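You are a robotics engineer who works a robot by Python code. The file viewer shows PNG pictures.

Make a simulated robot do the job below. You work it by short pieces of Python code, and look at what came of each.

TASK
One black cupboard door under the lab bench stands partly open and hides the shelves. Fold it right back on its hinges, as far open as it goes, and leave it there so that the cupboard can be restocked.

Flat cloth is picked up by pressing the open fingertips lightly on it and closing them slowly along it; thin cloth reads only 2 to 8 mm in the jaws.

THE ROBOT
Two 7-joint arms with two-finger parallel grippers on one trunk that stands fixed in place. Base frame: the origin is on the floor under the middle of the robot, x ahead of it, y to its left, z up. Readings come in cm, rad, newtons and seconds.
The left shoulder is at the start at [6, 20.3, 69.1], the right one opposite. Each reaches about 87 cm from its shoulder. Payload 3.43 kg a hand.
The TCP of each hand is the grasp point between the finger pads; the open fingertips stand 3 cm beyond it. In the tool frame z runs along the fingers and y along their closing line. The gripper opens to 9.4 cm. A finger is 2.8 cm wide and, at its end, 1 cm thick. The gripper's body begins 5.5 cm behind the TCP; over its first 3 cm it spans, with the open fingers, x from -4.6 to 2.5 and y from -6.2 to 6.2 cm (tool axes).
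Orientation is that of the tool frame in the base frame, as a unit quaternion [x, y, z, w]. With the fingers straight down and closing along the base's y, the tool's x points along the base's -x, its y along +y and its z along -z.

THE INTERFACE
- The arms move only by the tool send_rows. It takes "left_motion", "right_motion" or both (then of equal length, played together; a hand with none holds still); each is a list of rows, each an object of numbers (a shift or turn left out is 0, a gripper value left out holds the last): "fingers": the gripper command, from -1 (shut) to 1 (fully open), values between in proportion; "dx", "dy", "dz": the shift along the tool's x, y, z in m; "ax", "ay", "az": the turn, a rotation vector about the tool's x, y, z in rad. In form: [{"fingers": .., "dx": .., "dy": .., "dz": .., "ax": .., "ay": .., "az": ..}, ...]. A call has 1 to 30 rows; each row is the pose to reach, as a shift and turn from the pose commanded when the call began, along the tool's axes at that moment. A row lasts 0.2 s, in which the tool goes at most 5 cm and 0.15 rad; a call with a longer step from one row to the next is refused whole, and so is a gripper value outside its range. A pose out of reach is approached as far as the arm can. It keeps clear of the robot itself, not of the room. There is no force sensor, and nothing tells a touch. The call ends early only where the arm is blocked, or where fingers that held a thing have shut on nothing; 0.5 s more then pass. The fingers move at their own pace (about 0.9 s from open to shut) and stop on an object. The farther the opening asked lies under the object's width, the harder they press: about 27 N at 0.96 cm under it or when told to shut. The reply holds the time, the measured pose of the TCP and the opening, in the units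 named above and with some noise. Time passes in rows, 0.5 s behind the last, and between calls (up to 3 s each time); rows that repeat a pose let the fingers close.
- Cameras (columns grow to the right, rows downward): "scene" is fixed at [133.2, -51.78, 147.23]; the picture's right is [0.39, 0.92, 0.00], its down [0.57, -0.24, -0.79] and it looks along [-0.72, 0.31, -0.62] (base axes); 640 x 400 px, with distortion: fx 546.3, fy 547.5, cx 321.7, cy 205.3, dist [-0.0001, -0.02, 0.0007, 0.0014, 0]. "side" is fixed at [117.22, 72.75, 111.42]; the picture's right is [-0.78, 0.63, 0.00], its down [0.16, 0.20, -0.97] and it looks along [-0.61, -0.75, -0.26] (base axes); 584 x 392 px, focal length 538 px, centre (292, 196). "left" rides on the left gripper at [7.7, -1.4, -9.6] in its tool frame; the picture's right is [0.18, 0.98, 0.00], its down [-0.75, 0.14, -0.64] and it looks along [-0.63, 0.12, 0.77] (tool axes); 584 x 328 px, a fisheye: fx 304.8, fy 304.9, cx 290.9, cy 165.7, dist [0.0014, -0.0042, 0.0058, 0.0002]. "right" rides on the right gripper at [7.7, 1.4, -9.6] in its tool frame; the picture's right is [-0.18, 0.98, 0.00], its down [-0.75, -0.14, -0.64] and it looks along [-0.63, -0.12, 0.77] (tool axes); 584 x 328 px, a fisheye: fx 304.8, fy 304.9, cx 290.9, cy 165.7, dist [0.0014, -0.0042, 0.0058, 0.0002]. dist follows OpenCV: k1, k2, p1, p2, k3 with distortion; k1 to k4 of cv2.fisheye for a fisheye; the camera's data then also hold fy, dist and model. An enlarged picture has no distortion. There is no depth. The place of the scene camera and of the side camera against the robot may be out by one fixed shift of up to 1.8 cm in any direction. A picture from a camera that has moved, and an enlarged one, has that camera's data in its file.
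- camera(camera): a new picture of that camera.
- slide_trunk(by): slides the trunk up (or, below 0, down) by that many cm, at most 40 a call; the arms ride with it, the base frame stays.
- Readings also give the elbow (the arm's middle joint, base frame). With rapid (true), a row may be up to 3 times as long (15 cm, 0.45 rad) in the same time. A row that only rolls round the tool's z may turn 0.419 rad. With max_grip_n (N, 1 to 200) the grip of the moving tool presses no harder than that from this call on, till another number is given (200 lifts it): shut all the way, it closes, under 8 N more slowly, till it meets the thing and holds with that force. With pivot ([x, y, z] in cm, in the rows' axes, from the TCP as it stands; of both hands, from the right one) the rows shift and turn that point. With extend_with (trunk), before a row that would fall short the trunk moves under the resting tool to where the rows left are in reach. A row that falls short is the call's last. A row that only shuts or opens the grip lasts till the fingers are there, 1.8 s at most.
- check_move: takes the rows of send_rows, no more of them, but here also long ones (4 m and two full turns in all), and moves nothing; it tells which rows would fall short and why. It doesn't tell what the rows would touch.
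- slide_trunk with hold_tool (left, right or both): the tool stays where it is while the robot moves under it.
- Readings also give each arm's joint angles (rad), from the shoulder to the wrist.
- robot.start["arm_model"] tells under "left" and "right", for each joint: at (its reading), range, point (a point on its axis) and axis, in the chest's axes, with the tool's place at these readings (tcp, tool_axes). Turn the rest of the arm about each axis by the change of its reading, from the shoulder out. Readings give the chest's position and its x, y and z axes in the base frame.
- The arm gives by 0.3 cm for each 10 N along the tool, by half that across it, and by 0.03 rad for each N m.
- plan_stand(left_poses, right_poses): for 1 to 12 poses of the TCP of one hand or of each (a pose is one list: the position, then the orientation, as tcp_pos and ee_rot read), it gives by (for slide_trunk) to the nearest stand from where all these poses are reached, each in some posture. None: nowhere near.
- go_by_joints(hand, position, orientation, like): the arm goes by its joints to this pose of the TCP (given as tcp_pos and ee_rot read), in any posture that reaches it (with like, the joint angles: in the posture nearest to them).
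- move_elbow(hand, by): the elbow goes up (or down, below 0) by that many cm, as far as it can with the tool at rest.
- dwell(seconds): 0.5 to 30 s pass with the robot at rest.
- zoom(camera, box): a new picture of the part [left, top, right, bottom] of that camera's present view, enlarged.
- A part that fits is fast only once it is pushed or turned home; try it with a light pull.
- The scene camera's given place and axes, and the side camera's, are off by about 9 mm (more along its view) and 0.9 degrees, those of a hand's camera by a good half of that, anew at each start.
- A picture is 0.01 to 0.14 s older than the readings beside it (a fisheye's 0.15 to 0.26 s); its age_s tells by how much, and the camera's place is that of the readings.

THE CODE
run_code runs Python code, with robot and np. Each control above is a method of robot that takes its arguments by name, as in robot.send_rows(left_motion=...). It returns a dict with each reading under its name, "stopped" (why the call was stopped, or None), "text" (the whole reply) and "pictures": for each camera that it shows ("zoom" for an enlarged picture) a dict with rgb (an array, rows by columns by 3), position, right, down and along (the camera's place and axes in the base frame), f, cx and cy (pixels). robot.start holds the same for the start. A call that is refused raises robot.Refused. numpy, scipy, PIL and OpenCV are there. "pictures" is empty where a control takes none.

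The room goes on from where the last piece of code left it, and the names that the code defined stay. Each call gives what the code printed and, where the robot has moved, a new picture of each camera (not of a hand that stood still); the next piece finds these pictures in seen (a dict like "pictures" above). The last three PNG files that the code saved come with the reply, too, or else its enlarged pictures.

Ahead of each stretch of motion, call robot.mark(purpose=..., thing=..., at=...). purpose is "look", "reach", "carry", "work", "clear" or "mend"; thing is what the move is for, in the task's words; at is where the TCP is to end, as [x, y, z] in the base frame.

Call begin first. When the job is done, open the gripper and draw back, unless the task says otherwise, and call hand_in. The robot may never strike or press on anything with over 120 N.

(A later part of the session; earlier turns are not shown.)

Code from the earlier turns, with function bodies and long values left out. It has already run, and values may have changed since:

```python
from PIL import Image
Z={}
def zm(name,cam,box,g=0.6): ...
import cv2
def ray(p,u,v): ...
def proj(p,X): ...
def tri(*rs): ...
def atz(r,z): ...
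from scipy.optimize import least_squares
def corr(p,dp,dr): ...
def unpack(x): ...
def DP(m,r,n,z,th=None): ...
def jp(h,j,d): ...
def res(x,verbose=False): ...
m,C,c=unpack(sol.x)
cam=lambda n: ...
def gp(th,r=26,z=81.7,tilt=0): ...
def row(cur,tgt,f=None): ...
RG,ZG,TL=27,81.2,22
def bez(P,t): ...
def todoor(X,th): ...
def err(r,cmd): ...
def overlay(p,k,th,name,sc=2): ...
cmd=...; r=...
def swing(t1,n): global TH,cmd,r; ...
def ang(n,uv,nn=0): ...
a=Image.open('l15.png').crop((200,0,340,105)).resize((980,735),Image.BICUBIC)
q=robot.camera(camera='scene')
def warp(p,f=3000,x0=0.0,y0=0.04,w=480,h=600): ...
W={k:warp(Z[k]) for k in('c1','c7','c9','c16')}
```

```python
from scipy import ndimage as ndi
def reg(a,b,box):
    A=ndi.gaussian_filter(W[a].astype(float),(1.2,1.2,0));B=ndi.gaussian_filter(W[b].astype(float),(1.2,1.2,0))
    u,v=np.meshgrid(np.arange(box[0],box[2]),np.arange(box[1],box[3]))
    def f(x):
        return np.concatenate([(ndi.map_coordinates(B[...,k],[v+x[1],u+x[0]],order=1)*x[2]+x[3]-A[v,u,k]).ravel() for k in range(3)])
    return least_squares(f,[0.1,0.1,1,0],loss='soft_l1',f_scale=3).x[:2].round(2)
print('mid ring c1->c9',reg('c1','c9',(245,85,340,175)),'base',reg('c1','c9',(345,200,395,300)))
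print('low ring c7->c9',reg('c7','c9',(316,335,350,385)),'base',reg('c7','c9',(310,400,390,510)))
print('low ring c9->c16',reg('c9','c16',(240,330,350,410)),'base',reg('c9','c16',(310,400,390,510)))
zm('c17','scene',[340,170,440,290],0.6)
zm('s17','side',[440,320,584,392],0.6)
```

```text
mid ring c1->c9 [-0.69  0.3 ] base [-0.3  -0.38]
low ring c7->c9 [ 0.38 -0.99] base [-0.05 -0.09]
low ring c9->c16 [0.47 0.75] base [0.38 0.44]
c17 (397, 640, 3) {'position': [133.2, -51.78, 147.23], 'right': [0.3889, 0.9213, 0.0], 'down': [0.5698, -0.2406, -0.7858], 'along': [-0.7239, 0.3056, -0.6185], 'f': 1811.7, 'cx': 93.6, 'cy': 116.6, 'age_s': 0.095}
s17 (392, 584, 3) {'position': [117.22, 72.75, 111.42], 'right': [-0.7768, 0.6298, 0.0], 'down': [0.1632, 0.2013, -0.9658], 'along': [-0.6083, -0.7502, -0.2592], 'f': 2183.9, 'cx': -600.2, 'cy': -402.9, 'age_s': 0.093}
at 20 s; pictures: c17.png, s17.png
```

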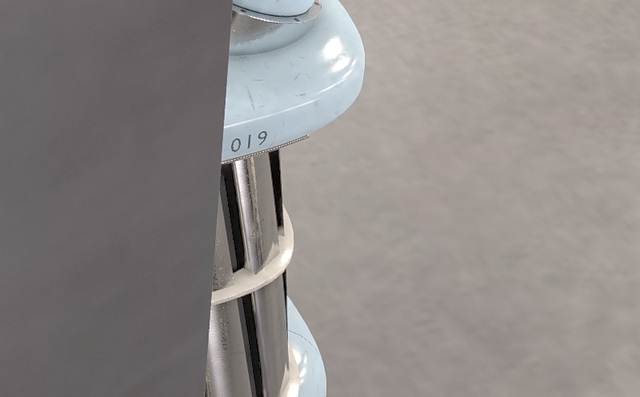

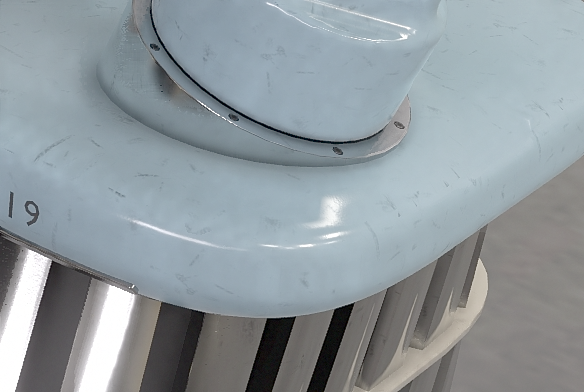

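```python
tg=gp(104.1,RG,ZG,TL)
robot.mark(purpose='clear',thing='black cupboard door',at=tg[0].round(1).tolist())
r=robot.send_rows(right_motion=[row(cmd,gp(t,RG,ZG,TL)) for t in(104.7,104.1)]); cmd=tg;TH=104.1
print(err(r,cmd),r['chest position'],r['chest axes'])
zm('s18','side',[330,160,450,240])
zm('l18','left',[225,0,355,8],0.55)
Image.open('l18.png').crop((200,0,340,105)).resize((980,735),Image.BICUBIC).save('l18b.png')
```

```text
(array([ 0.01,  0.04, -0.14]), array([ 0.002, -0.006, -0.004]), 2.26) [0.08, -0.09, 68.98] [[1.0, 0.0, -0.0017], [0.0, 1.0, 0.0011], [0.0017, -0.0011, 1.0]]
s18 (392, 584, 3) {'position': [117.22, 72.75, 111.42], 'right': [-0.7768, 0.6298, 0.0], 'down': [0.1632, 0.2013, -0.9658], 'along': [-0.6083, -0.7502, -0.2592], 'f': 2620.7, 'cx': -184.9, 'cy': 176.5, 'age_s': 0.077}
l18 (584, 584, 3) {'position': [23.24, 3.79, 104.3], 'right': [-0.1845, 0.9828, 0.0025], 'down': [0.7545, 0.1399, 0.6412], 'along': [0.6299, 0.1202, -0.7673], 'f': 1210.3, 'cx': 296.1, 'cy': 1008.3, 'age_s': 0.223}
at 21 s; pictures: scene, side, s18.png, l18.png, l18b.png
```

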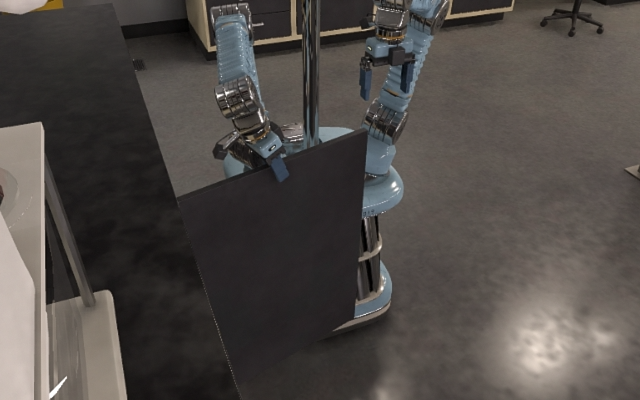

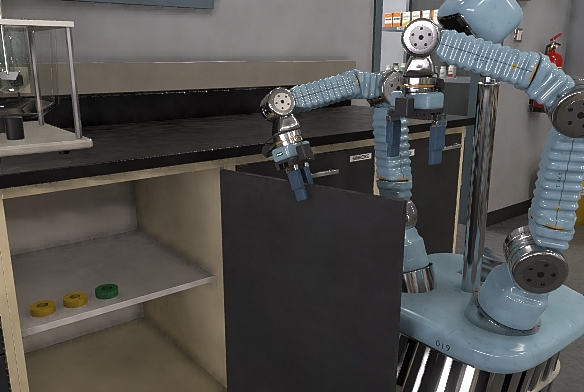

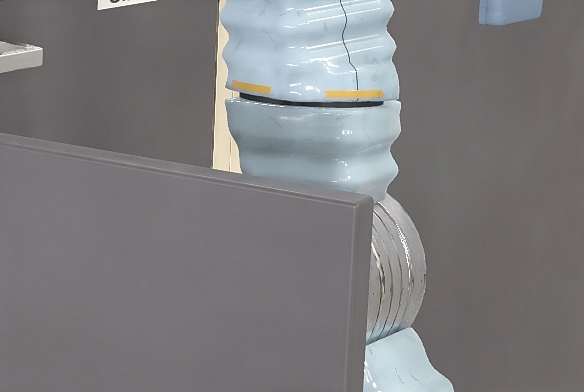

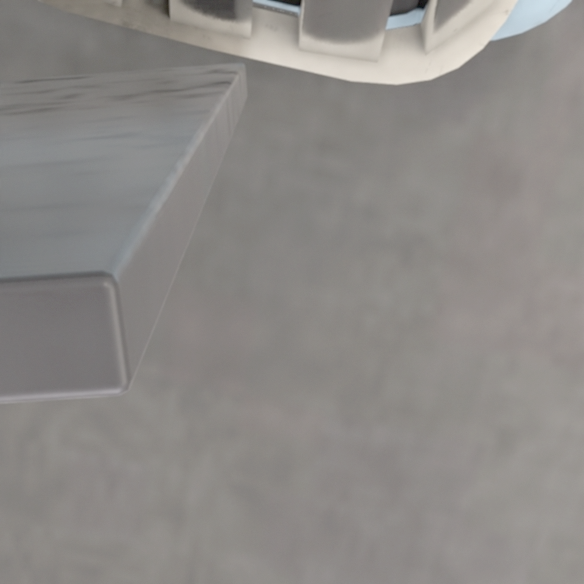

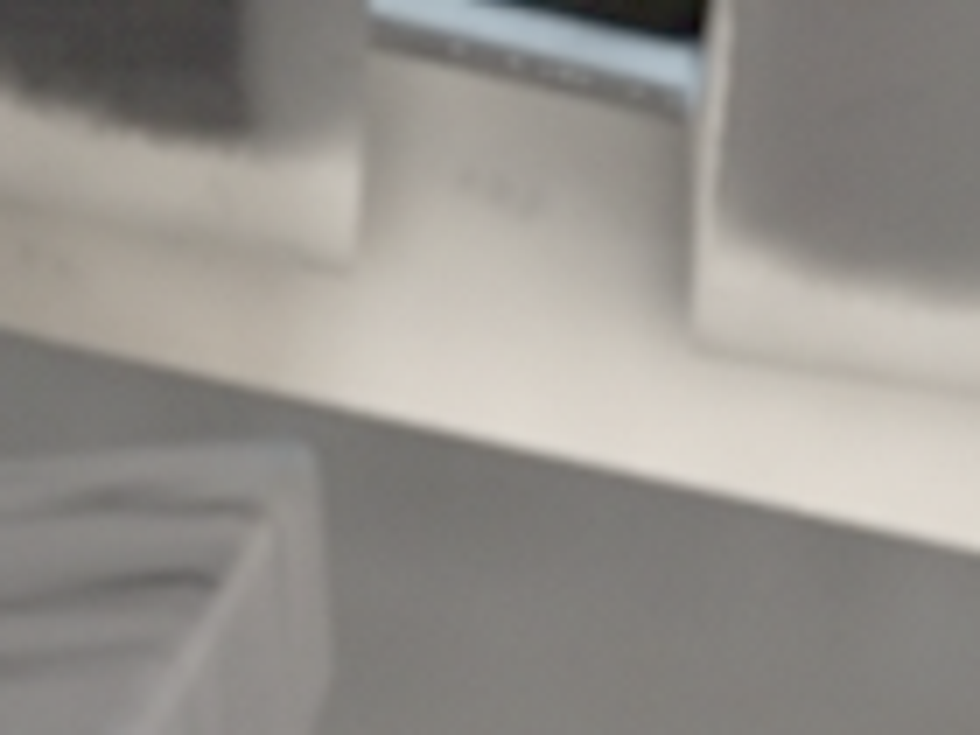

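```python
p0,r0=cmd
N=8
up=[(p0+np.array([0,0,16])*(0.5-0.5*np.cos(np.pi*i/N)),r0) for i in range(1,N+1)]
rows=[dict(fingers=0.2)]+[row(cmd,q,1) for q in up]
ck=robot.check_move(right_motion=rows)['text'];print(ck)
if 'every row' in ck:
    robot.mark(purpose='clear',thing='black cupboard door',at=up[-1][0].round(1).tolist())
    r=robot.send_rows(right_motion=rows);cmd=up[-1];print(r['text'])
    zm('s19','side',[330,160,450,240])
    zm('l19','left',[225,0,355,8],0.55)
```

```text
every row is in reach
time_s: 23.7
left_tcp_pos: [30.75, 5.41, 94.64]
left_ee_rot: [0.0, 1.0, 0.0, -0.001]
left_grip_width: 9.39
left_joint angles: [-0.808, 0.101, 0.079, 1.443, -0.236, 1.866, 0.85]
left_elbow: [10.57, 27.05, 102.73]
right_tcp_pos: [35.15, -23.35, 97.15]
right_ee_rot: [0.775, -0.602, -0.153, -0.119]
right_grip_width: 9.32
right_joint angles: [1.34, -0.176, 1.283, 1.276, 0.209, 2.004, -1.794]
right_elbow: [8.29, -27.19, 103.05]
right joints allow a turn about the tool's z of: [4.712, -1.222]
trunk travel left (down, up): [-24.6, 0.4]
chest position: [0.07, -0.05, 69.03]
chest axes: [[1.0, 0.0, -0.0014], [0.0, 1.0, 0.0005], [0.0014, -0.0005, 1.0]]
s19 (392, 584, 3) {'position': [117.22, 72.75, 111.42], 'right': [-0.7768, 0.6298, 0.0], 'down': [0.1632, 0.2013, -0.9658], 'along': [-0.6083, -0.7502, -0.2592], 'f': 2620.7, 'cx': -184.9, 'cy': 176.5, 'age_s': 0.113}
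l19 (584, 584, 3) {'position': [23.21, 3.94, 104.26], 'right': [-0.1837, 0.983, 0.0013], 'down': [0.7557, 0.1404, 0.6397], 'along': [0.6285, 0.1185, -0.7687], 'f': 1210.3, 'cx': 296.1, 'cy': 1008.3, 'age_s': 0.226}
at 24 s; pictures: scene, right, side, s19.png, l19.png
```

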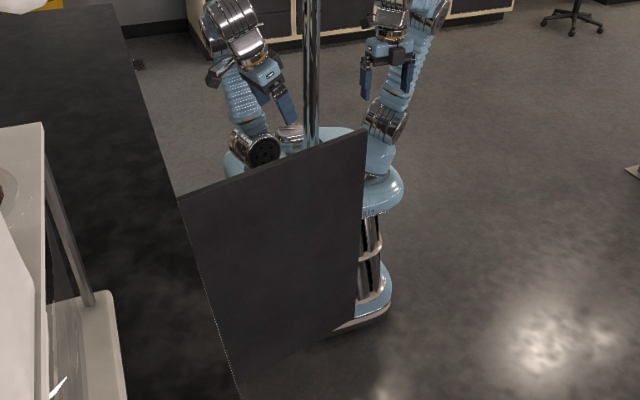

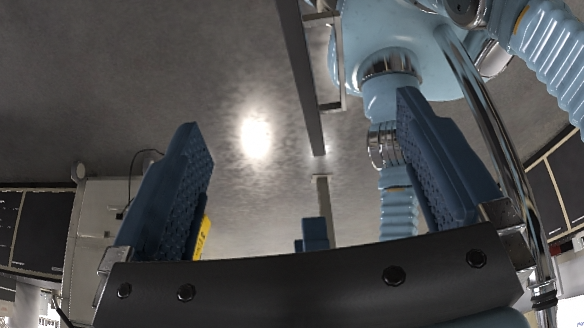

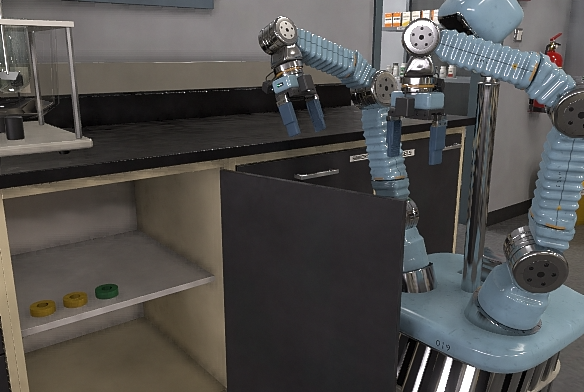

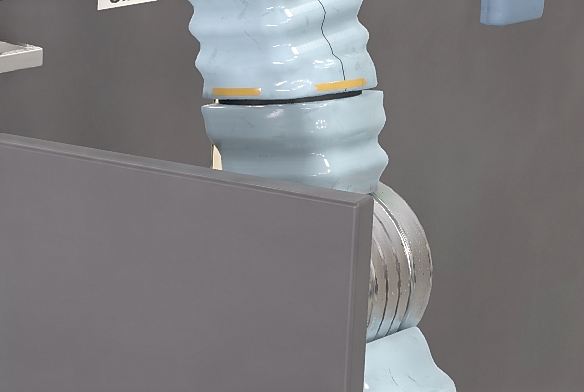

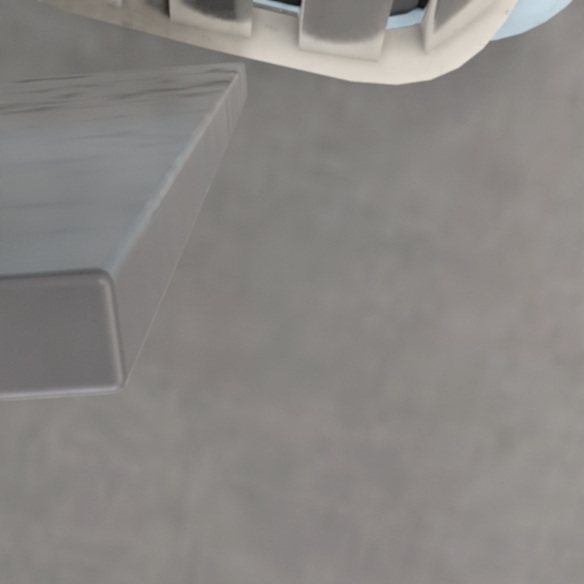

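Request:
hand_in()

```text
Handed in.
```

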